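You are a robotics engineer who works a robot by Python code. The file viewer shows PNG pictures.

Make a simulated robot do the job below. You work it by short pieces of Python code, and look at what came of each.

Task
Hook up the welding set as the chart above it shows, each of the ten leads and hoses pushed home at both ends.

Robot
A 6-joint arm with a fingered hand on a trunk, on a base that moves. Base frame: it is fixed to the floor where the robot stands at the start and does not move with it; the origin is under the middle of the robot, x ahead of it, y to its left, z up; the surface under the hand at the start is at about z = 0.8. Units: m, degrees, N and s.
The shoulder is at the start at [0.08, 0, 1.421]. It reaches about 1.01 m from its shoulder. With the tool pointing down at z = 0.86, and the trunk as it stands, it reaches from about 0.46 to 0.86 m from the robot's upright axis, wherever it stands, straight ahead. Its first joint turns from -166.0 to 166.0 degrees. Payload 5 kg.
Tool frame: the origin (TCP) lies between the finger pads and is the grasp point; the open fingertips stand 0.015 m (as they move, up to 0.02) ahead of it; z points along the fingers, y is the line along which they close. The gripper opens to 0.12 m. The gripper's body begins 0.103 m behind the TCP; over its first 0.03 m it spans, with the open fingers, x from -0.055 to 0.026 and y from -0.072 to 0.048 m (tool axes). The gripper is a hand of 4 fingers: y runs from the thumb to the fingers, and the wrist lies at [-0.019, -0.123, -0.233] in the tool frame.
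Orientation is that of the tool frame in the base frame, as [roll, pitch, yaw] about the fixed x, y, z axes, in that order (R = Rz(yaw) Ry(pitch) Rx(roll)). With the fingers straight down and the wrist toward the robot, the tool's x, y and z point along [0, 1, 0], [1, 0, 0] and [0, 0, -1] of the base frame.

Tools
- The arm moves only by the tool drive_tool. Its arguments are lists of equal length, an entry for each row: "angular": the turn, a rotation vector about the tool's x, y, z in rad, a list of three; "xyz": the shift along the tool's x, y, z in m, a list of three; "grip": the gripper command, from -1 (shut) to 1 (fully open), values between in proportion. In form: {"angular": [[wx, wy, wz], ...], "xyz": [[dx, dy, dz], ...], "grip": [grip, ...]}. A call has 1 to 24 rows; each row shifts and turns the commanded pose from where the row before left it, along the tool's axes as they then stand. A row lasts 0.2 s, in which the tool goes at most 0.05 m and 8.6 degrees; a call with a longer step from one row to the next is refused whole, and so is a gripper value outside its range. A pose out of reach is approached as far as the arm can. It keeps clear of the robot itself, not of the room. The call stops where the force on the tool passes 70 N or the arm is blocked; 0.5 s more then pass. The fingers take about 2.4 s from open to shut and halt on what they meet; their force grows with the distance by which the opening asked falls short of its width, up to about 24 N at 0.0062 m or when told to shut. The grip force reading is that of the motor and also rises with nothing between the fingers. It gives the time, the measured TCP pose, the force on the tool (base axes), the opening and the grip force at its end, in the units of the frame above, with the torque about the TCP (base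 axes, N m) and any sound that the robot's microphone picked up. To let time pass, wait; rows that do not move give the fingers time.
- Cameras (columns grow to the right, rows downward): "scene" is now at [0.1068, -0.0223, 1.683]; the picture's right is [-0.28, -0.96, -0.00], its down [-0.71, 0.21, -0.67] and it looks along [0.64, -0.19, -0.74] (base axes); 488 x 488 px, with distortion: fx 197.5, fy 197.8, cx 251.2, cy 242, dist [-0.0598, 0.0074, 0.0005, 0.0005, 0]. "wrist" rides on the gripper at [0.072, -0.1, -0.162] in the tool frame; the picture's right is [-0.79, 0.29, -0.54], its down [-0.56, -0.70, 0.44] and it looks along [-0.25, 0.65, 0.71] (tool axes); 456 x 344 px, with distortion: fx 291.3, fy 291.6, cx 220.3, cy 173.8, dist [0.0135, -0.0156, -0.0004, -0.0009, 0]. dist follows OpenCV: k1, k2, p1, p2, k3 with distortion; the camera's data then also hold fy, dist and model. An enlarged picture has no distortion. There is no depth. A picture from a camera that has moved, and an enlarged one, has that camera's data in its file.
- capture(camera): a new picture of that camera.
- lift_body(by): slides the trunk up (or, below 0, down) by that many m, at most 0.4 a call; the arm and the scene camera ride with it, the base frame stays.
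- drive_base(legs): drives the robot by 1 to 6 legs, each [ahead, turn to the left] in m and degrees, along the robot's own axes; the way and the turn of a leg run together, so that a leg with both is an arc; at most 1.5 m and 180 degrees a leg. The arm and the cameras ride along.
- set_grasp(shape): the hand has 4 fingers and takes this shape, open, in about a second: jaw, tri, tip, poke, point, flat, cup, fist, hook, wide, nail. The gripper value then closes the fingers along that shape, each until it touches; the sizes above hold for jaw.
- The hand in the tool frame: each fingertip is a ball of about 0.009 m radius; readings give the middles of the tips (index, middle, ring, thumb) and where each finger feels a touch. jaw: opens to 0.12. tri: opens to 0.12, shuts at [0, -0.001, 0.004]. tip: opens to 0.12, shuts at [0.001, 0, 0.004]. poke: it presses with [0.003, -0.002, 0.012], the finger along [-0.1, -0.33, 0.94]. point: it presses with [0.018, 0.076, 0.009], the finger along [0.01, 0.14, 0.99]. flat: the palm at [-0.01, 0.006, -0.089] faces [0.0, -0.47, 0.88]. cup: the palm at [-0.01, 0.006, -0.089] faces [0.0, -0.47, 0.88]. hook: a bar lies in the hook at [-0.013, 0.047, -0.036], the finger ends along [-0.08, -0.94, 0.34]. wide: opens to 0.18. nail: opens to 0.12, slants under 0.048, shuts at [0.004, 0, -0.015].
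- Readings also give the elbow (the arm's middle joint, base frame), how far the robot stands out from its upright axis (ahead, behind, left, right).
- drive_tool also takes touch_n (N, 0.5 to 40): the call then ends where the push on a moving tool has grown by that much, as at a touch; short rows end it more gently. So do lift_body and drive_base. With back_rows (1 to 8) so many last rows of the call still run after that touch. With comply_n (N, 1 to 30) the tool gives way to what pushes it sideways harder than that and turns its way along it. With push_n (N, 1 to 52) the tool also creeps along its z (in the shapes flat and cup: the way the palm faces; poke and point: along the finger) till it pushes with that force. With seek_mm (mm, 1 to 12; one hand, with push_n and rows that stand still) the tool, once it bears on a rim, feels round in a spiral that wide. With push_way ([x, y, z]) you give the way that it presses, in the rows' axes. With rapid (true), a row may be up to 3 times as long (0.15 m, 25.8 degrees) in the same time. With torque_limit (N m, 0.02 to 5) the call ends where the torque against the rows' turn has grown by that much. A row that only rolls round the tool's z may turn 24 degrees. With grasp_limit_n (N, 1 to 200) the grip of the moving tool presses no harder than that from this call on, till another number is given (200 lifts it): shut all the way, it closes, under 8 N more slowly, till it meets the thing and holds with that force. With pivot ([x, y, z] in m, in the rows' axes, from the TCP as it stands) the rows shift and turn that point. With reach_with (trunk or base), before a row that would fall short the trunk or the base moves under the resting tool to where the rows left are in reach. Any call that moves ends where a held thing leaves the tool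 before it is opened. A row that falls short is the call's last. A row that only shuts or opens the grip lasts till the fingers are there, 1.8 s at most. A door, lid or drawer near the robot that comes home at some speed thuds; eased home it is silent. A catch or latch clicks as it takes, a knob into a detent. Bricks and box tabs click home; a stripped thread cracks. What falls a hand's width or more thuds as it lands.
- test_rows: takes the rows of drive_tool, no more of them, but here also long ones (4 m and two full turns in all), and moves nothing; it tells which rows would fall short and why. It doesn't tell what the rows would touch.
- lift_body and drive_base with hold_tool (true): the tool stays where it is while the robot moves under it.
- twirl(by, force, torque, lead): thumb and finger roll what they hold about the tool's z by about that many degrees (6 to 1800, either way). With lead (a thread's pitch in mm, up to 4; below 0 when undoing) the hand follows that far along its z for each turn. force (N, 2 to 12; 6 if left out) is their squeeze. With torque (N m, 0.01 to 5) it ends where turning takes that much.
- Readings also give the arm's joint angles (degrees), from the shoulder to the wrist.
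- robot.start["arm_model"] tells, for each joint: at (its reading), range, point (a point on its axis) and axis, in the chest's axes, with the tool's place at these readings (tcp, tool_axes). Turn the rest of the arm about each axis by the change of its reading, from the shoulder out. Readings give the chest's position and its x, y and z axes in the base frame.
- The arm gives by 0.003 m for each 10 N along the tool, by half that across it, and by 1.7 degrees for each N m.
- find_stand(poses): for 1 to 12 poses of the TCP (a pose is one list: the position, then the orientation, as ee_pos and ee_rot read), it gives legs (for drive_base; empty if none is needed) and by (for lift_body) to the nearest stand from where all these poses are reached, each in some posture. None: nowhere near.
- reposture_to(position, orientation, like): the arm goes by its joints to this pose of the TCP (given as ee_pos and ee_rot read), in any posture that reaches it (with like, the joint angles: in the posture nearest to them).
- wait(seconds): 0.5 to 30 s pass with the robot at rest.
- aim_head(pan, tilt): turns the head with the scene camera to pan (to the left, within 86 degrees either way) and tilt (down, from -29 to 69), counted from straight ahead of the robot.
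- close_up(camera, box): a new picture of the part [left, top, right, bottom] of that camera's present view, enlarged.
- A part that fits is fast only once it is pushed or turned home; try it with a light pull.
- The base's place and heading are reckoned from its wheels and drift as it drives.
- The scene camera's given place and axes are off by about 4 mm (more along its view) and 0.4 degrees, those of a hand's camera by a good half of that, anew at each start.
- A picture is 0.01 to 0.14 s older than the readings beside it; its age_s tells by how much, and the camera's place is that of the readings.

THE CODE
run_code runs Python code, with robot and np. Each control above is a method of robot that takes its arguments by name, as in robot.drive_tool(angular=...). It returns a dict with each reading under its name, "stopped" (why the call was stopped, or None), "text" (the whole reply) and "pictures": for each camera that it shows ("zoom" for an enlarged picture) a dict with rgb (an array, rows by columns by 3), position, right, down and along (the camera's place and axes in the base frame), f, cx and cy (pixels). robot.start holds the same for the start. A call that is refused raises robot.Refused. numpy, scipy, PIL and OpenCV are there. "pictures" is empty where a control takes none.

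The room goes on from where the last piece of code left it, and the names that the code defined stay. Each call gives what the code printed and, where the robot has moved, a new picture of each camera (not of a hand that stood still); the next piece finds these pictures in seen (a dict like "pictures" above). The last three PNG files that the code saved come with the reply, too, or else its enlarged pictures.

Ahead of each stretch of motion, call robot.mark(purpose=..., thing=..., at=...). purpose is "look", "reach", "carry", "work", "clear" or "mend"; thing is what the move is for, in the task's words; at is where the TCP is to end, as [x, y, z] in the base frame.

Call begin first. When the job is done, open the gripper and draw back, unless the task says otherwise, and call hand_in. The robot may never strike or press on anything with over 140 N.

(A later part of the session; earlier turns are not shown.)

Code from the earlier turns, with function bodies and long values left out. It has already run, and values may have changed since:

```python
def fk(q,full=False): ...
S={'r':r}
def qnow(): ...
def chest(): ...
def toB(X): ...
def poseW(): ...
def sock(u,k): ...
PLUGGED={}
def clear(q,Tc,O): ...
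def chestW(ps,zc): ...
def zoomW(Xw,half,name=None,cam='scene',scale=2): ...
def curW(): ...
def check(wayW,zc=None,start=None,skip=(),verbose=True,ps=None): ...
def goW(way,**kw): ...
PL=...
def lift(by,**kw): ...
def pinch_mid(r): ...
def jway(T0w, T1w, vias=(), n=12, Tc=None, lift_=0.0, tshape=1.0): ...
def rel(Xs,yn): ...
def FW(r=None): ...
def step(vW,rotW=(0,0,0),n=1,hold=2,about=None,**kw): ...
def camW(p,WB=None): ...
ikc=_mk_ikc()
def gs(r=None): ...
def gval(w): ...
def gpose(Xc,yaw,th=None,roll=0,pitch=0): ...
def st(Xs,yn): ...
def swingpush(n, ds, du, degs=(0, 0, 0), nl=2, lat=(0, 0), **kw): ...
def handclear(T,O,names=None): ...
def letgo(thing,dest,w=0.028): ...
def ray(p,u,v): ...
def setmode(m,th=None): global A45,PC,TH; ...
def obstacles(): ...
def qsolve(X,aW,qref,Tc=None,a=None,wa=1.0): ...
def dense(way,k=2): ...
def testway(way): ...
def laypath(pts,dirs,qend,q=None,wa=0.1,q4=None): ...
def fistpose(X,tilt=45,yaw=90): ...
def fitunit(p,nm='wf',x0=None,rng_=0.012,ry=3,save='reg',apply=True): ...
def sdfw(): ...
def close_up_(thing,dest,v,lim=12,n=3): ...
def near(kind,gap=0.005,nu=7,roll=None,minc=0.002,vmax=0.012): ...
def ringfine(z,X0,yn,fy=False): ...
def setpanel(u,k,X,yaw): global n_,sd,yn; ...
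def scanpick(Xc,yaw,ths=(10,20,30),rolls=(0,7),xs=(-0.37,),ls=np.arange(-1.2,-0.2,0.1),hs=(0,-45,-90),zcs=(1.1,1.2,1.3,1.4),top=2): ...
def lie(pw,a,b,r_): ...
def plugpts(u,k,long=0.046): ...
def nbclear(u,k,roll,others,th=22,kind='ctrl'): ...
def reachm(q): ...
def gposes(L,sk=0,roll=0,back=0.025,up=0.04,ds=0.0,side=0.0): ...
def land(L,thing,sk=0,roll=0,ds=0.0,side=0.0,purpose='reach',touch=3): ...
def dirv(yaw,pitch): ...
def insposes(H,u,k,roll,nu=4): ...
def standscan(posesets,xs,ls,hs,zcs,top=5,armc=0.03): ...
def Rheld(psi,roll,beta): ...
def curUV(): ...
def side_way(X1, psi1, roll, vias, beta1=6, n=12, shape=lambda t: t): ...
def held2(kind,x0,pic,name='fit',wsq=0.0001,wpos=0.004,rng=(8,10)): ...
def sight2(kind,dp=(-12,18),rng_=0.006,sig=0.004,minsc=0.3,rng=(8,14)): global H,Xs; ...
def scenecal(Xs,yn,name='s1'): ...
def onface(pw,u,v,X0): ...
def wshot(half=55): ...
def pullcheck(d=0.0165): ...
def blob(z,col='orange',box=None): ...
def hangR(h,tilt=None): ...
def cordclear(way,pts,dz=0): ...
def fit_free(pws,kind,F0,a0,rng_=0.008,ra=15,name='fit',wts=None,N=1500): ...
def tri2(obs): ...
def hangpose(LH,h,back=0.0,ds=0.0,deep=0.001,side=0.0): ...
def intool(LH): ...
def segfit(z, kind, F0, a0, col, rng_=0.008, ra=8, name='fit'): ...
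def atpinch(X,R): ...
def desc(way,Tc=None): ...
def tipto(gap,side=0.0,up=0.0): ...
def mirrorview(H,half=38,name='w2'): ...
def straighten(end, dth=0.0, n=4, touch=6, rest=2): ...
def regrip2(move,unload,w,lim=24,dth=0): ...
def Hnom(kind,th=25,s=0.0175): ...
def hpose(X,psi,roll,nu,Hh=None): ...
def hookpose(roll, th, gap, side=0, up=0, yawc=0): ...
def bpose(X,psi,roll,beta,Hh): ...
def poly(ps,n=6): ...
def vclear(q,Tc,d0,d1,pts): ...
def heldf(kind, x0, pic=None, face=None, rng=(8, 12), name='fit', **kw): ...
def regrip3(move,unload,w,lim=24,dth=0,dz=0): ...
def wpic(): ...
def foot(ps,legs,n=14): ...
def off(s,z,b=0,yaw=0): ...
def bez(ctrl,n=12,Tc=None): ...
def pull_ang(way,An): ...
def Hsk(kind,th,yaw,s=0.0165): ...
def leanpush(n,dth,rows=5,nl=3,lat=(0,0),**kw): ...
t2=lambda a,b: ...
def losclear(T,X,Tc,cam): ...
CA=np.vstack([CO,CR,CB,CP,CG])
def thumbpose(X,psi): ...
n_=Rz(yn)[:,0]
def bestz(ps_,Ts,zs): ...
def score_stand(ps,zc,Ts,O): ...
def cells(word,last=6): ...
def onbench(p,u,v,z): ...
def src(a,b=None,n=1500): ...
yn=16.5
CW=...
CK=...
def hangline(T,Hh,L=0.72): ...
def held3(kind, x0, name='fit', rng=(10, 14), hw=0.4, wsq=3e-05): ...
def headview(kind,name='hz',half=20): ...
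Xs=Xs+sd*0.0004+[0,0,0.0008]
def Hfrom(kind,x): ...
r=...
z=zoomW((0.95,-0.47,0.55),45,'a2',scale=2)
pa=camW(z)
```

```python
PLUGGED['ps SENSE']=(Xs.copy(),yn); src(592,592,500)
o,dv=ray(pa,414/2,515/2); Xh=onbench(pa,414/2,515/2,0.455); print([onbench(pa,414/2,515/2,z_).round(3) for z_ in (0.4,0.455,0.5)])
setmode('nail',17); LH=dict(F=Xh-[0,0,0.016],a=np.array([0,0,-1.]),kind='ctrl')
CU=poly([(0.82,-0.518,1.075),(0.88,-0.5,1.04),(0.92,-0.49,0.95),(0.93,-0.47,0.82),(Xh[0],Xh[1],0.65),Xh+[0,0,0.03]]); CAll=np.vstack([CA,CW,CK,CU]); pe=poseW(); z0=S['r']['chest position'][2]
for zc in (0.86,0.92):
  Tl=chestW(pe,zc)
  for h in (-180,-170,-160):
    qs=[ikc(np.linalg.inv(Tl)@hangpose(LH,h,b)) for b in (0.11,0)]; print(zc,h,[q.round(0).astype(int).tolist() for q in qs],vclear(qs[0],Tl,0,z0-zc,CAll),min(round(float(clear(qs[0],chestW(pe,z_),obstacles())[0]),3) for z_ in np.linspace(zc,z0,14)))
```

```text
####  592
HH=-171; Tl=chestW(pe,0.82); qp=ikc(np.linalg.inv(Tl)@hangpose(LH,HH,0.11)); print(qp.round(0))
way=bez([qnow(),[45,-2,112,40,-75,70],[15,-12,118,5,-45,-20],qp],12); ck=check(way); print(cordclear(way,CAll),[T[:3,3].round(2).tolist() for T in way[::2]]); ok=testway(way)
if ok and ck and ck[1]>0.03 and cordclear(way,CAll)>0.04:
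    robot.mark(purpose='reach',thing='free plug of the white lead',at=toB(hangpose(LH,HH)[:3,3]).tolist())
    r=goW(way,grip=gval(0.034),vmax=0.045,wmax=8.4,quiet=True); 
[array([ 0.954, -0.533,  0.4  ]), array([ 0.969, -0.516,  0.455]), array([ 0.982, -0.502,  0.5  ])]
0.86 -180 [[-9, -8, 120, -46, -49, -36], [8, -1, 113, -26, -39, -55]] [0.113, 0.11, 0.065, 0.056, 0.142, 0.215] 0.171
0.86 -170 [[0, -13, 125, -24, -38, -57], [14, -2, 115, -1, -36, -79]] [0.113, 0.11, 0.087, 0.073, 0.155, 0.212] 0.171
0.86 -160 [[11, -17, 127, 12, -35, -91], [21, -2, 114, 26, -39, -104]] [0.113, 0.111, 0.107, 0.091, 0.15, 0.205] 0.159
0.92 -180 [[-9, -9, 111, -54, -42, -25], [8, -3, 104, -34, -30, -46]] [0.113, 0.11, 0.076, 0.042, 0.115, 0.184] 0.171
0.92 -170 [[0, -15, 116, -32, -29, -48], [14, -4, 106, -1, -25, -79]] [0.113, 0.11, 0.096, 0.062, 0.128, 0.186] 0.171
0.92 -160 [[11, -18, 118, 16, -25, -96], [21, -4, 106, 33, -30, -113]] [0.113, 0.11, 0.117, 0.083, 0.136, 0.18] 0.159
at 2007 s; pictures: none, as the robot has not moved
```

```python
HH=-168; Tl=chestW(pe,0.86); qp=ikc(np.linalg.inv(Tl)@hangpose(LH,HH,0.11)); print(qp.round(0))
step(-n_*0.004,n=1,hold=0); T_=curW(); T1=T_.copy(); T1[:3,3]+=-T_[:3,2]*0.02+n_*0.006; T2=T_.copy(); T2[:3,3]+=-T_[:3,2]*0.05+n_*0.02
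q2=ikc(np.linalg.inv(S['WB']@chest())@T2); wq=bez([q2,[44,6,104,30,-80,90],[20,-12,122,5,-50,0],qp],14); ck=check(wq,start=T2); cc=cordclear(wq,CAll); print(cc,[T[:3,3].round(2).tolist() for T in wq[::2]]); ok=testway([T1,T2]+wq)
letgo('purple plug at power source SENSE',wq[-1][:3,3],w=0.030); gs()
r=goW([T1,T2],vmax=0.02,quiet=True); print(r['stopped']); FW(r)
if ok and ck and ck[1]>0.02 and cc>0.02:
    robot.mark(purpose='reach',thing='free plug of the purple lead',at=toB(hangpose(LH,HH)[:3,3]).tolist())
    r=goW(wq,grip=gval(0.034),vmax=0.045,wmax=8.4,quiet=True); print(r['stopped'],qnow().round(0))
    z=zoomW((0.96,-0.52,0.6),60,'a2',scale=2); pa=camW(z)
    lift(-0.34); z=zoomW(Xh,50,'a3',scale=2); pc=camW(z)
```

```text
[  2. -14. 126. -18. -36. -62.]
   None 2007.1 TCP W [ 0.7953 -0.5374  1.0674] {}
  F W [0.4 0.8 1.7] T W [ 0.023  0.049 -0.01 ] tips [0.0051, 0.0133, -0.0143] [0.0028, -0.0176, -0.0163]
joint margin 9 [  2. -14. 126. -18. -36. -62.] clear 0.037 ('plug ps SENSE', 'thIP') max step 4 end q [  2. -14. 126. -18. -36. -62.]
0.025 [[0.83, -0.48, 1.07], [0.88, -0.48, 1.04], [0.94, -0.48, 1.02], [0.99, -0.48, 1.01], [1.02, -0.47, 1.01], [1.04, -0.47, 1.04], [1.05, -0.49, 1.09]]
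every row is in reach
  grip 2008.7 0.0318 0.0 [0.0031, 0.0252, -0.0136] [0.0028, -0.0267, -0.0172] None
None
  F W [-0.3  0.7  0.1] T W [-0.015 -0.014  0.   ] tips [0.0031, 0.0252, -0.0136] [0.0028, -0.0267, -0.0172]
None [  2. -15. 126. -17. -36. -63.]
stopped: None | time_s: 2020.9 | ee_pos: [1.3699, -0.0947, 0.7747] | chest position: [1.9468, 0.0061, 1.1804]
at 2021 s; pictures: scene, wrist, a2.png, a3.png
```

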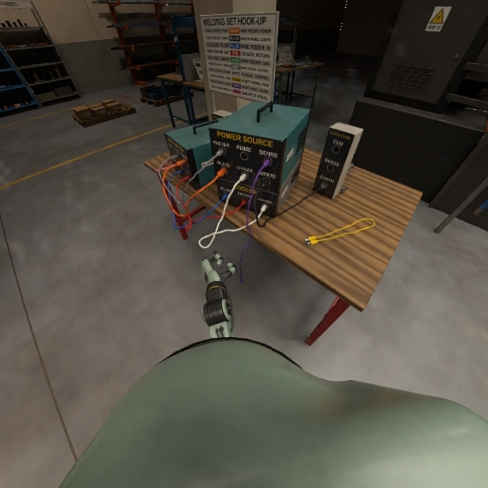

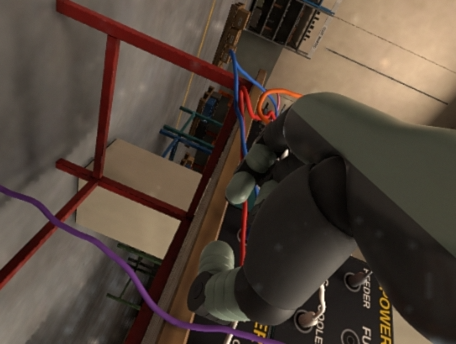

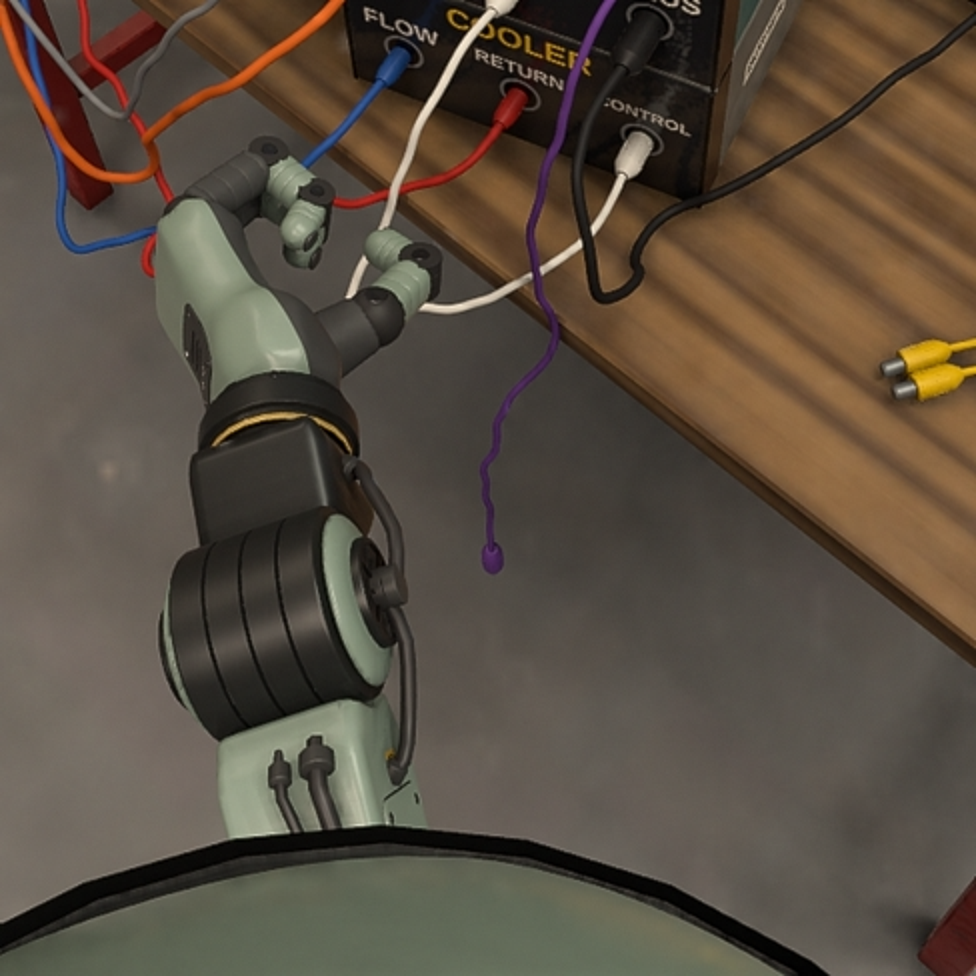

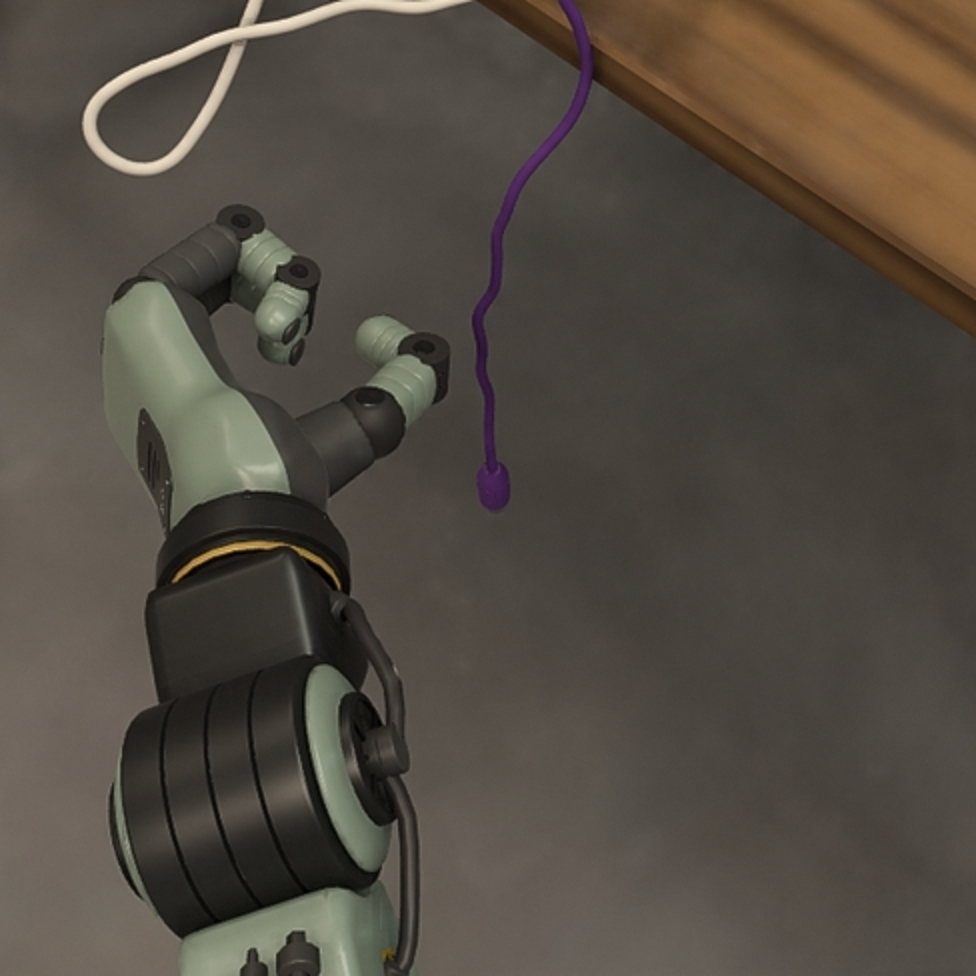

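```python
Xh=tri2([(pa,(492/2,559/2)),(pc,(493/2,487/2))]); print(Xh)
dz=np.clip(Xh[2]-0.455,-0.05,0.05); lift(0.86+dz-S['r']['chest position'][2])
z=zoomW(Xh,70,'w1',cam='wrist',scale=0); pw1=camW(z); zs=zoomW(Xh,30,'a4',scale=0)
LH=fit_free([pw1,camW(zs)],'ctrl',Xh-[0,0,0.016],np.array([0,0,-1.]),rng_=0.025,ra=12,N=3000,wts=[1,0.5]); intool(LH)
```

```text
[ 0.9624 -0.5231  0.4339]
stopped: None | time_s: 2025.6 | ee_pos: [1.3691, -0.0953, 0.4338] | chest position: [1.9481, 0.0063, 0.8398]
free F [ 0.9577 -0.5288  0.4131] a [ 0.063  0.036 -0.997] score 0.57 others [(0.57, [8.0, -1.0, -4.0]), (0.57, [8.0, -1.0, -4.0]), (0.57, [8.0, -1.0, -4.0]), (0.56, [7.0, 1.0, 1.0])]
axis off pinch: y 8.2 up(toward palm) -127.8, behind face 11.9 yaw -2.0 th_eff 13.1
at 2026 s; pictures: scene, wrist, fit.png
```

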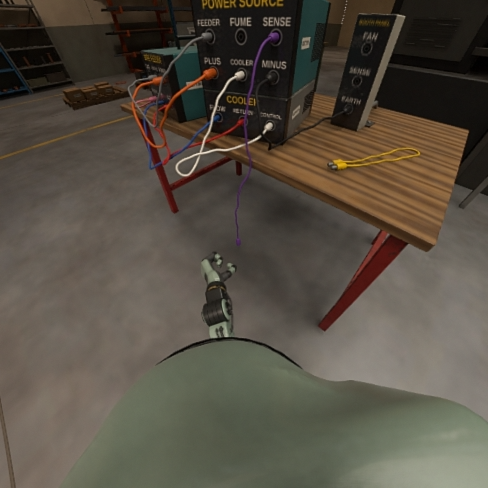

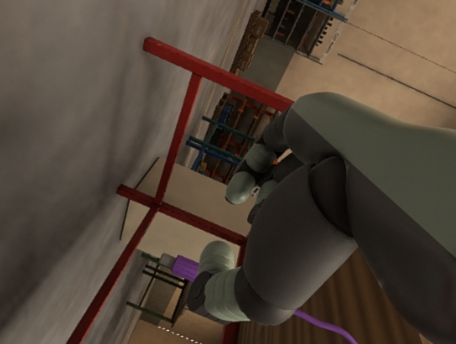

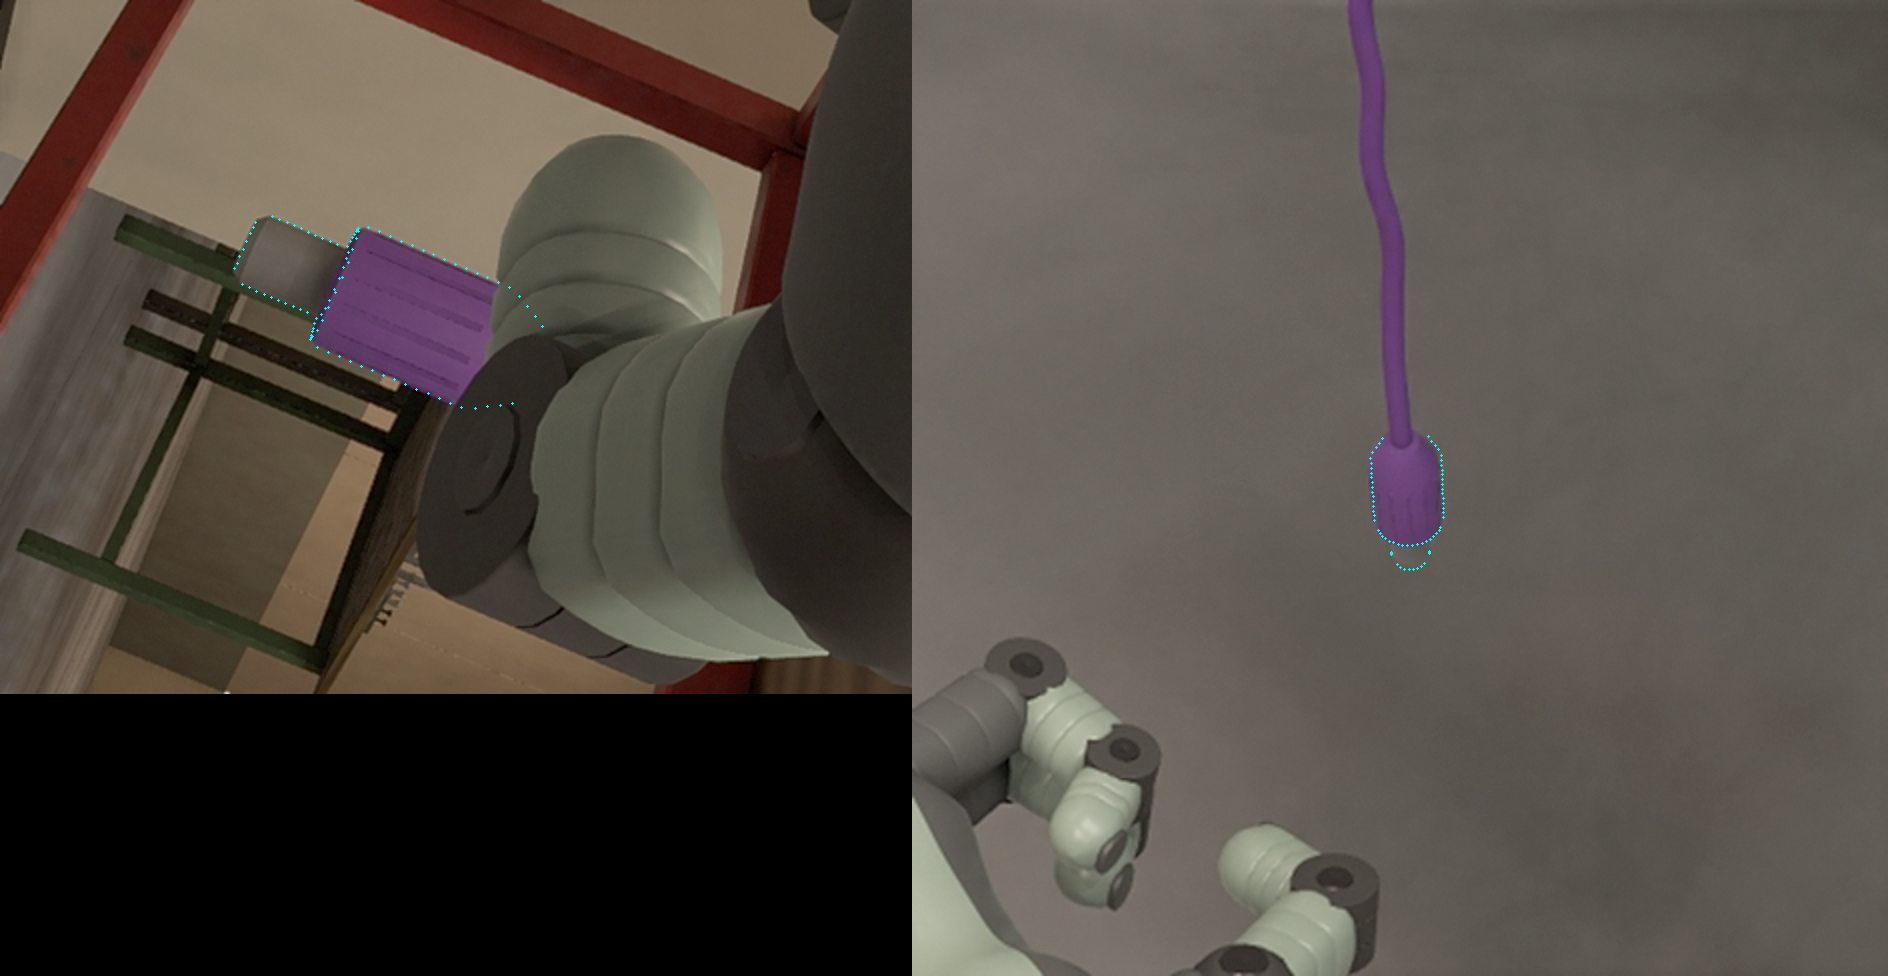

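```python
LH['a']=np.array([0.04,0.03,-1]); LH['a']/=np.linalg.norm(LH['a']); setmode('nail',17); T=hangpose(LH,HH,0.02); way=jway(curW(),T,n=4); ck=check(way+[hangpose(LH,HH)])
if ck and ck[0]>3 and testway(way):
    r=goW(way,grip=gval(0.032),vmax=0.03,wmax=6,quiet=True); print(r['stopped'],r['time_s'],qnow().round(0))
    z=zoomW(LH['F']+[0,0,0.012],60,'w2',cam='wrist',scale=0); pw2=camW(z)
    LH=fit_free([pw2,pw1],'ctrl',LH['F'],LH['a'],rng_=0.008,ra=8,wts=[1,0.5]); intool(LH)
```

```text
joint margin 10 [  3. -14. 125. -16. -36. -64.] clear 0.251 ('table', 'wrist') max step 4 end q [ 16.   1. 112.   5. -39. -83.]
every row is in reach
None 2027.0 [ 14.  -1. 115.   2. -40. -81.]
free F [ 0.9588 -0.5282  0.4146] a [-0.078 -0.07  -0.994] score 0.65 others [(0.65, [-3.0, 4.0, 8.0]), (0.65, [-3.0, 4.0, 8.0]), (0.65, [-3.0, 4.0, 8.0]), (0.59, [-2.0, -1.0, -3.0])]
axis off pinch: y -3.8 up(toward palm) -14.8, behind face 21.0 yaw 4.5 th_eff 24.9
at 2027 s; pictures: scene, wrist, fit.png
```

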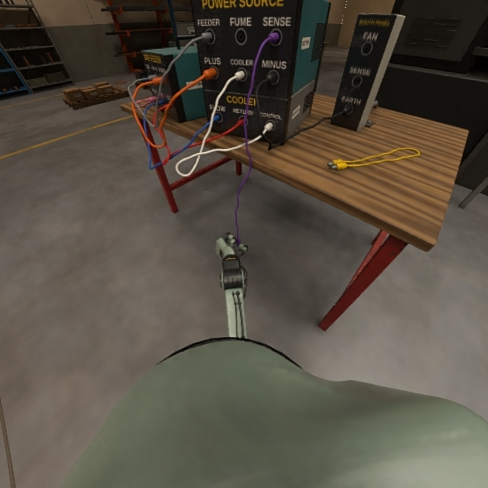

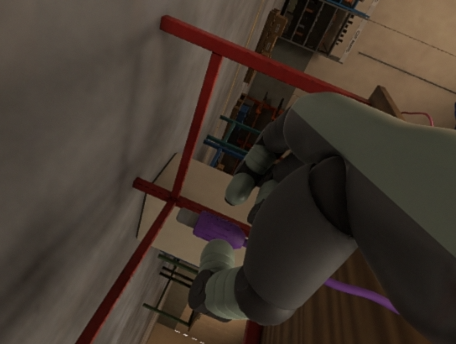

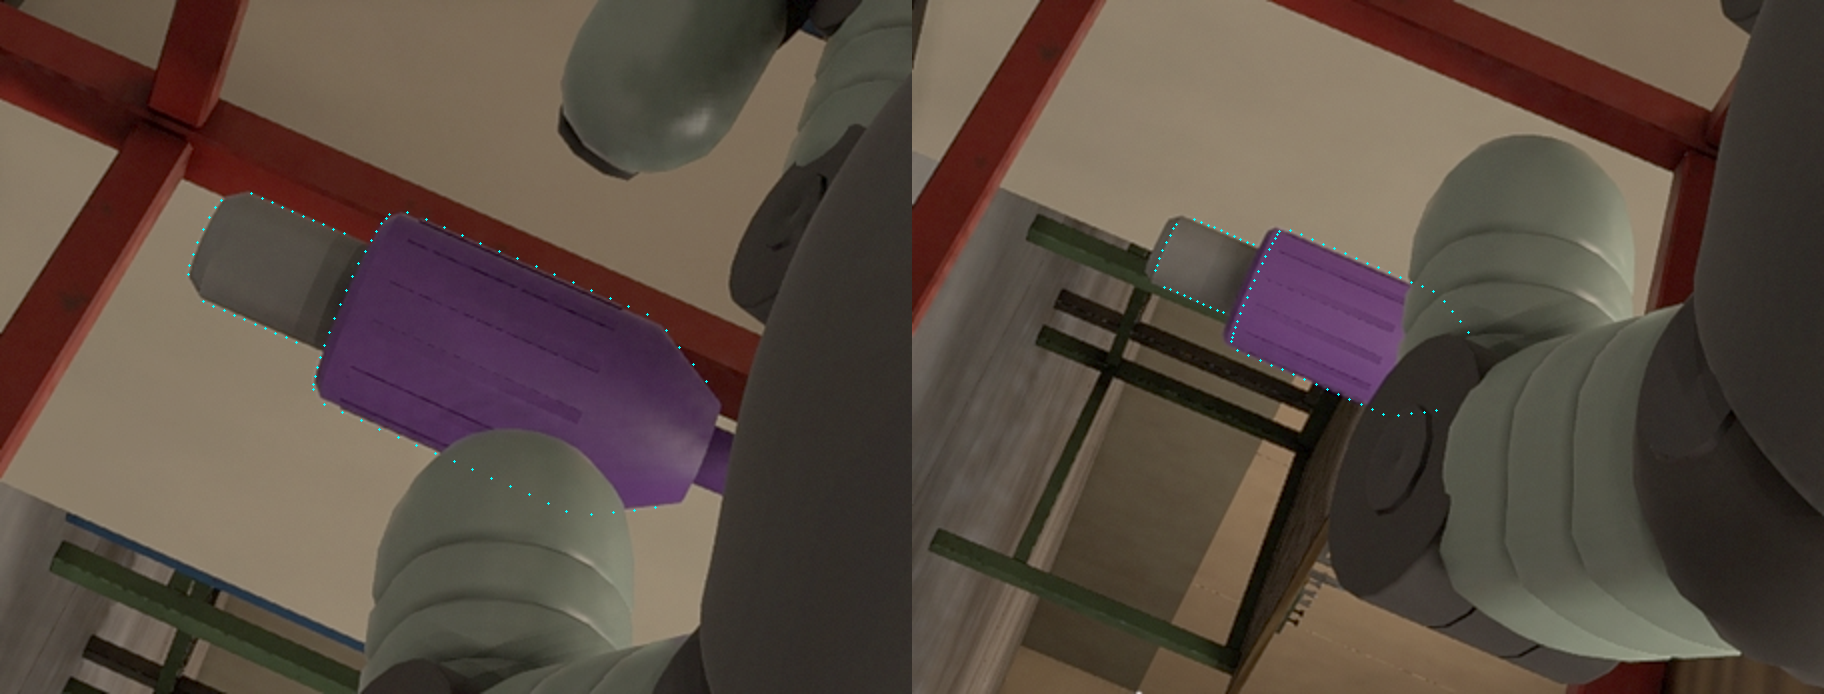

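```python
LH['a']=np.array([0.025,0.015,-1]); LH['a']/=np.linalg.norm(LH['a']); LH['F']=np.array([0.9588,-0.5279,0.414])
T=hangpose(LH,HH,0.0,ds=0.0,deep=0.0); T1=hangpose(LH,HH,0.011)
r=goW([T1,T],vmax=0.008,wmax=5,quiet=True); print(r['stopped'],r['time_s']); gs()
z=zoomW(LH['F']+[0,0,0.012],60,'w3',cam='wrist',scale=0); pw3=camW(z); zs=zoomW(LH['F']+[0,0,0.01],20,'a4',scale=2)
LH3=fit_free([pw3],'ctrl',LH['F'],LH['a'],rng_=0.006,ra=6); intool(LH3)
```

```text
None 2028.3
  grip 2028.3 0.0335 0.1 [0.0028, 0.0259, -0.0151] [0.0033, -0.0263, -0.017] None
free F [ 0.956 -0.532  0.414] a [-0.065 -0.066 -0.996] score 0.91 others [(0.91, [3.0, 3.0, 6.0]), (0.91, [3.0, 3.0, 6.0]), (0.91, [3.0, 3.0, 6.0]), (0.83, [3.0, 0.0, 1.0])]
axis off pinch: y -3.0 up(toward palm) -1.1, behind face 19.5 yaw 3.7 th_eff 22.9
at 2028 s; pictures: scene, wrist, a4.png, fit.png
```

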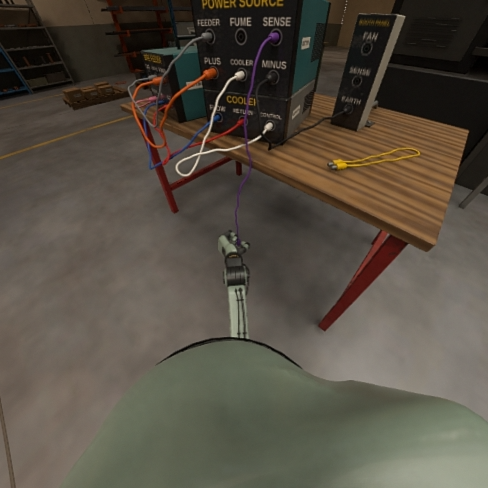

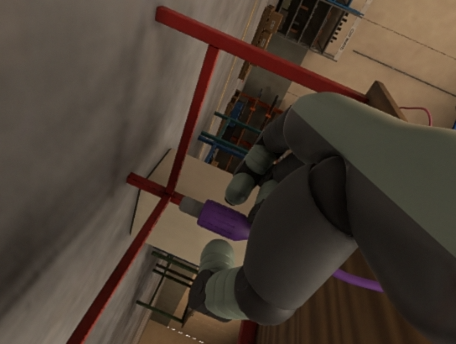

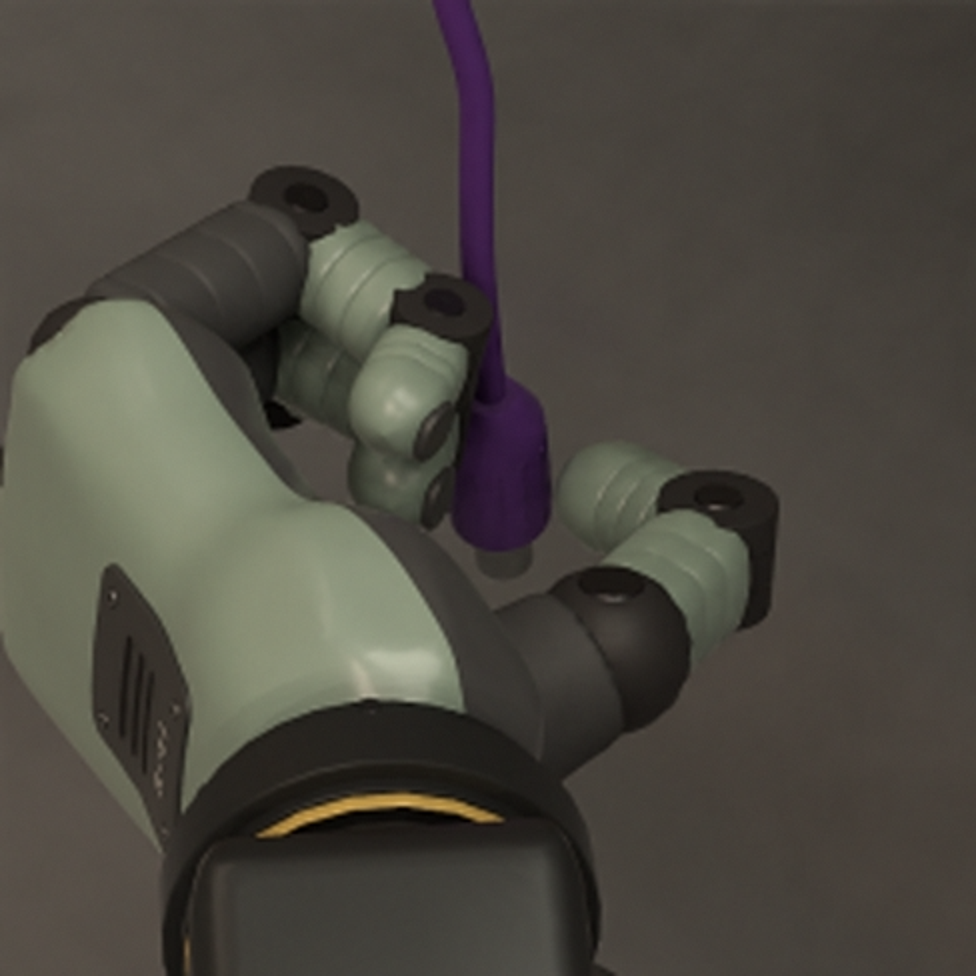

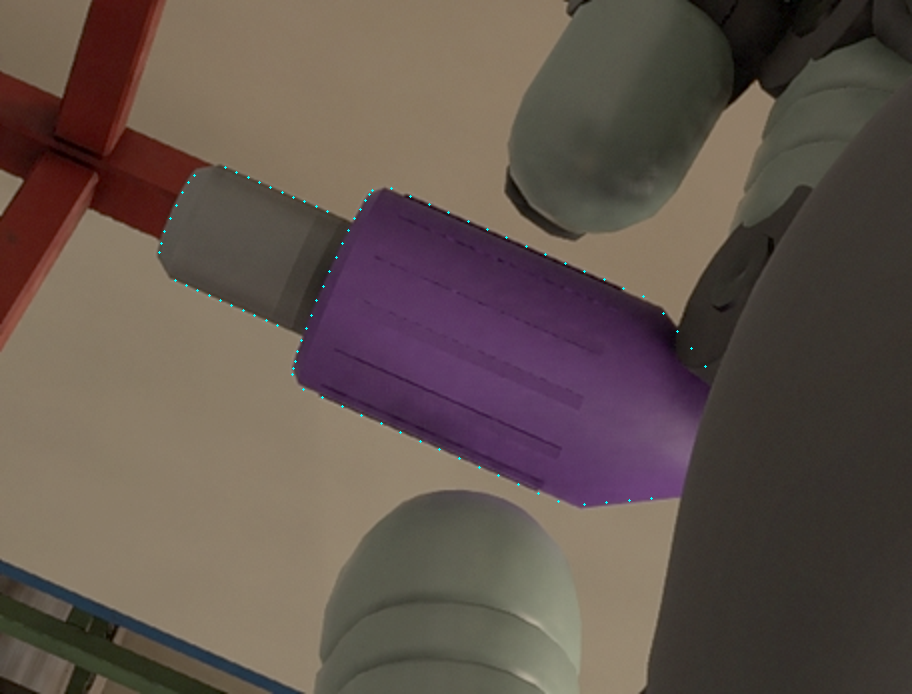

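```python
S['grip']=-1
r=robot.drive_tool(angular=[[0,0,0]]*3,xyz=[[0,0,0]]*3,grip=[-1]*3,grasp_limit_n=14); S['r']=r; gs()
H=held3('ctrl',np.array([0,0,20,0,-3.]),rng=(8,10)); q0=qnow(); print(q0.round(0))
z=zoomW((0.78,-0.29,0.81),16,'a1',scale=2); py=camW(z)
Hy=Hsk('ctrl',20,-3,0.018); O=obstacles(); th_=TH
A_=insposes(H,'bp','SENSE',65,0); setmode('nail',20)
Y1=[gpose((0.76,-0.295,z_),-20) for z_ in (0.85,0.811)]; Y2=[gpose((0.77,-0.2,z_),0) for z_ in (0.85,0.811)]; F_=insposes(Hy,'bp','FAN',55,0); U_=insposes(Hy,'ps','FUME',15,0); setmode('nail',th_)
print(handclear(A_[-1],O),handclear(F_[-1],O),handclear(U_[-1],O))
for ps_ in [(1.25,-0.2,-145),(1.25,-0.1,-140),(1.22,-0.1,-150),(1.28,-0.18,-150),(1.24,-0.25,-160),(1.2,0.0,-150)]:
    print(ps_)
    for nm,Ts in (('bS',A_),('Y1',Y1),('Y2',Y2),('FAN',F_),('FUME',U_)): print('   ',nm,bestz(ps_,Ts,(1.2,1.28,1.36,1.44,1.52,1.55)))
```

```text
grip 2030.4 0.0136 13.7 [0.0062, 0.014, -0.0152] [0.0024, -0.0172, -0.0172] ([0.0048, 0.0084, -0.0162], [0.0026, -0.0118, -0.0166])
held3 [ 1.3 -0.1 19.3 -1.  -5.1] score 0.82 tip [ 0.0354 -0.001  -0.0035] next [(0.82, -1, -5), (0.82, 0, -6), (0.8, -3, -2), (0.8, -3, -2), (0.8, -3, -2), (0.8, -3, -2), (0.8, -3, -2)]
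[ 15.   0. 112.   4. -37. -83.]
{'bp': 0.009} {'bp': 0.009} {'ps': 0.009, 'plug ps SENSE': 0.021}
(1.25, -0.2, -145)
    bS (34, 1.44, [32, 40, 57, 24, -78, 111])
    Y1 (24, 1.55, [47, 23, 41, 40, -81, -88])
    Y2 (8, 1.52, [53, 33, 29, 29, -93, -108])
    FAN (32, 1.55, [29, 43, 52, 14, -79, 112])
    FUME (-5, 1.55, [-24, 20, 97, -32, -119, 129])
(1.25, -0.1, -140)
    bS (37, 1.44, [28, 43, 51, 21, -72, 117])
    Y1 (29, 1.52, [40, 18, 54, 42, -80, -74])
    Y2 (15, 1.52, [48, 28, 39, 34, -92, -98])
    FAN (31, 1.52, [26, 47, 48, 11, -78, 120])
    FUME (-1, 1.55, [-23, 31, 78, -30, -114, 137])
(1.22, -0.1, -150)
    bS (36, 1.44, [17, 36, 63, 20, -77, 121])
    Y1 (32, 1.55, [29, 14, 55, 43, -77, -75])
    Y2 (17, 1.55, [37, 22, 42, 34, -90, -99])
    FAN (33, 1.55, [14, 40, 57, 11, -79, 122])
    FUME (-4, 1.55, [-37, 30, 79, -29, -117, 141])
(1.28, -0.18, -150)
    bS (32, 1.44, [25, 46, 46, 24, -72, 110])
    Y1 (26, 1.52, [38, 24, 45, 41, -83, -82])
    Y2 (1, 1.44, [45, 28, 53, 32, -107, -96])
    FAN (30, 1.52, [22, 49, 44, 13, -77, 114])
    FUME (-3, 1.55, [-28, 24, 90, -31, -116, 130])
(1.24, -0.25, -160)
    bS (35, 1.52, [19, 37, 49, 26, -69, 103])
    Y1 (23, 1.55, [36, 20, 46, 38, -84, -90])
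    Y2 (9, 1.52, [42, 30, 34, 27, -96, -110])
    FAN (29, 1.55, [16, 38, 60, 14, -83, 111])
    FUME (-7, 1.55, [-39, 15, 105, -32, -121, 128])
(1.2, 0.0, -150)
    bS (32, 1.44, [7, 38, 59, 16, -72, 130])
    Y1 (41, 1.55, [16, 13, 57, 44, -68, -65])
    Y2 (23, 1.55, [25, 17, 50, 39, -85, -88])
    FAN (32, 1.55, [5, 44, 50, 8, -75, 131])
    FUME (3, 1.55, [-42, 46, 52, -27, -108, 152])
at 2030 s; pictures: scene, wrist, fit.png, a1.png
```

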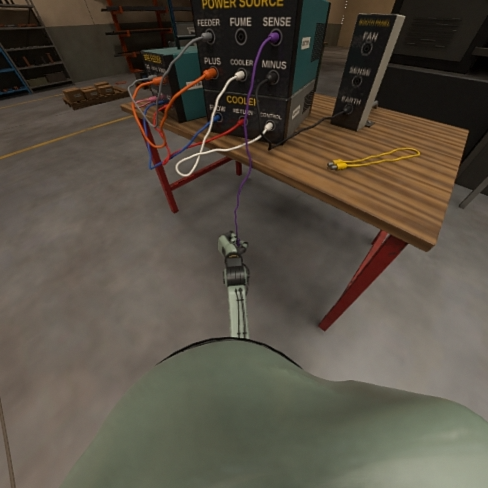

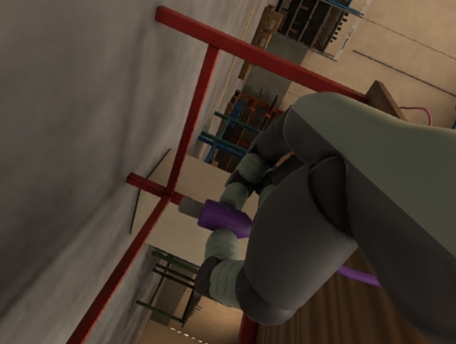

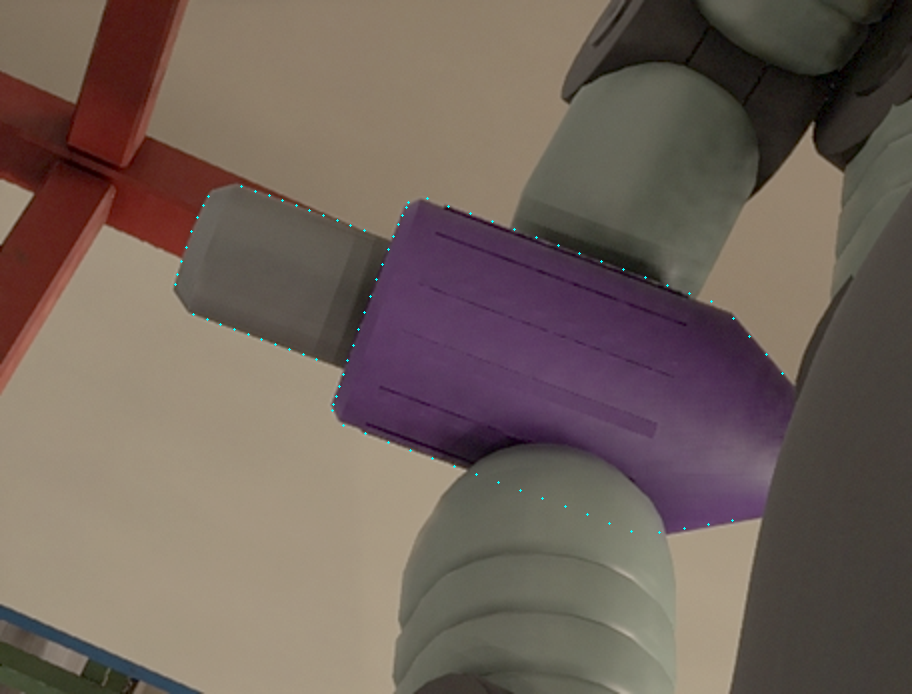

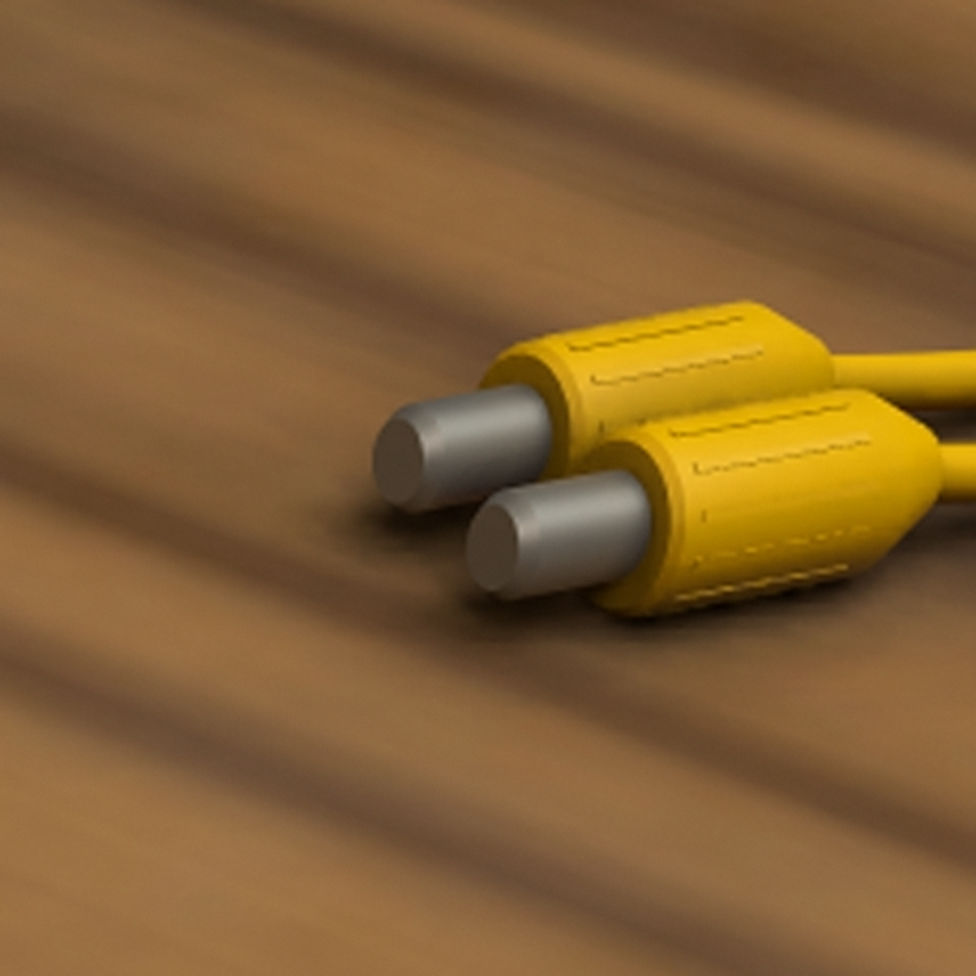

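```python
pe=poseW(); z0=S['r']['chest position'][2]; qB=np.array([21,-4,124,8,-46,-20.]); qC=np.array([25,-3,123,16,-66,82.]); CX=np.vstack([CA,CW,CK]); O=obstacles()
for zc,qq in ((z0,qB),(z0+0.27,qB),(z0+0.27,qC),(z0+0.6,qC)): desc([chestW(pe,zc)@fk(qq)],chestW(pe,zc))
c1=vclear(qB,chestW(pe,z0),0,0.27,CX); c2=vclear(qC,chestW(pe,z0+0.27),0,0.33,CX); c3=[round(float(clear(qC,chestW(pe,z0+d),O)[0]),3) for d in (0.27,0.35,0.42,0.5,0.6)]; print(c1,c2,c3)
w1=bez([qnow(),qB],6)
if min(c1)>0.03 and min(c2)>0.03 and min(c3)>0.03 and testway(w1):
    robot.mark(purpose='carry',thing='purple lead to booth SENSE',at=toB(sock('bp','SENSE')+[0.03,0,0]).tolist())
    r=goW(w1,vmax=0.03,wmax=8.4,quiet=True); print(r['stopped']); lift(0.27); gs()
    w2=bez([qnow(),qC],8); ck=check(w2); print(cordclear(w2,CX))
    if ck and ck[1]>0.03 and testway(w2):
        r=goW(w2,vmax=0.03,wmax=8.4,quiet=True); print(r['stopped']); lift(0.33); gs(); FW()
        H=held3('ctrl',H['x'],rng=(8,12)); z=zoomW((0.95,-0.45,0.88),50,'a2',scale=2)
```

```text
pinch [ 0.99 -0.49  0.46] nose yaw -53 up -30 U up -40 [21, -4, 124, 8, -46, -20]
  pinch [ 0.99 -0.49  0.73] nose yaw -53 up -30 U up -40 [21, -4, 124, 8, -46, -20]
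  pinch [ 1.02 -0.5   0.72] nose yaw -117 up 39 U up -41 [25, -3, 123, 16, -66, 82]
  pinch [ 1.02 -0.5   1.05] nose yaw -117 up 39 U up -41 [25, -3, 123, 16, -66, 82]
[0.266, 0.215, 0.167, 0.122, 0.084, 0.039] [0.113, 0.067, 0.04, 0.022, 0.049, 0.094] [0.059, 0.05, 0.075, 0.135, 0.13]
at 2030 s; pictures: none, as the robot has not moved
```

```python
res=[]
for a1 in (25,28,31):
  for a2,a3 in ((-3,123),(-7,124),(-8,120),(-8,116)):
    for a5,a6 in ((-66,82),(-74,90),(-80,96)):
        q=np.array([a1,a2,a3,16,a5,a6],float); c2=min(vclear(q,chestW(pe,z0+0.27),0,0.33,CX)); c3=min(float(clear(q,chestW(pe,z0+d),O)[0]) for d in (0.27,0.33,0.4,0.47,0.6)); res.append((round(min(c2,c3),3),q))
res.sort(key=lambda t:-t[0]); print(res[:4]); qC=res[0][1]; qB=np.array([23,-6,124,8,-46,-20.]); desc([chestW(pe,z0+0.6)@fk(qC)],chestW(pe,z0+0.6))
c1=vclear(qB,chestW(pe,z0),0,0.27,CX); print(c1); w1=bez([qnow(),qB],6)
if min(c1)>0.03 and res[0][0]>0.035 and testway(w1):
    robot.mark(purpose='carry',thing='purple lead to booth SENSE',at=toB(sock('bp','SENSE')+[0.03,0,0]).tolist())
    r=goW(w1,vmax=0.03,wmax=8.4,quiet=True); print(r['stopped']); lift(0.27); gs()
    w2=bez([qnow(),qC],8); ck=check(w2); print(cordclear(w2,CX))
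    if ck and ck[1]>0.025 and testway(w2):
        r=goW(w2,vmax=0.03,wmax=8.4,quiet=True); print(r['stopped']); lift(0.33); gs(); FW()
        H=held3('ctrl',H['x'],rng=(8,12)); z=zoomW((0.95,-0.45,0.88),50,'a2',scale=2)
```

```text
[(0.12, array([ 25.,  -8., 116.,  16., -80.,  96.])), (0.108, array([ 28.,  -8., 116.,  16., -80.,  96.])), (0.107, array([ 25.,  -8., 120.,  16., -80.,  96.])), (0.102, array([ 28.,  -8., 120.,  16., -80.,  96.]))]
  pinch [ 1.08 -0.45  0.91] nose yaw -132 up 13 U up -38 [25, -8, 116, 16, -80, 96]
[0.287, 0.237, 0.189, 0.144, 0.106, 0.062]
every row is in reach
None
stopped: None | time_s: 2036.7 | ee_pos: [1.3264, -0.0203, 0.7039] | chest position: [1.9471, 0.0066, 1.106]
  grip 2036.7 0.0134 14.2 [0.0062, 0.014, -0.0152] [0.0024, -0.0172, -0.0172] ([0.0047, 0.0081, -0.0167], [0.0016, -0.011, -0.0161])
joint margin 10 [ 23.  -6. 125.   8. -47. -18.] clear 0.055 ('table', 'ring') max step 4 end q [ 25.  -8. 116.  16. -80.  96.]
0.067
every row is in reach
None
stopped: None | time_s: 2045.1 | ee_pos: [1.4099, -0.0846, 0.8963] | chest position: [1.9463, 0.0063, 1.4342]
  grip 2045.1 0.0134 14.0 [0.0062, 0.014, -0.0152] [0.0024, -0.0172, -0.0172] ([0.0046, 0.0086, -0.0162], [0.002, -0.0113, -0.0174])
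  F W [ 0.3 -0.4 -0.2] T W [-0.028  0.001  0.01 ] tips [0.0062, 0.014, -0.0152] [0.0024, -0.0172, -0.0172]
held3 [ 0.8 -0.1 19.8 -2.5 -6.3] score 0.72 tip [ 0.0351 -0.002  -0.003 ] next [(0.72, -3, -6), (0.72, -3, -6), (0.72, -3, -6), (0.72, -3, -6), (0.72, -3, -6), (0.72, -2, -7), (0.72, -2, -6)]
at 2045 s; pictures: scene, wrist, fit.png, a2.png
```

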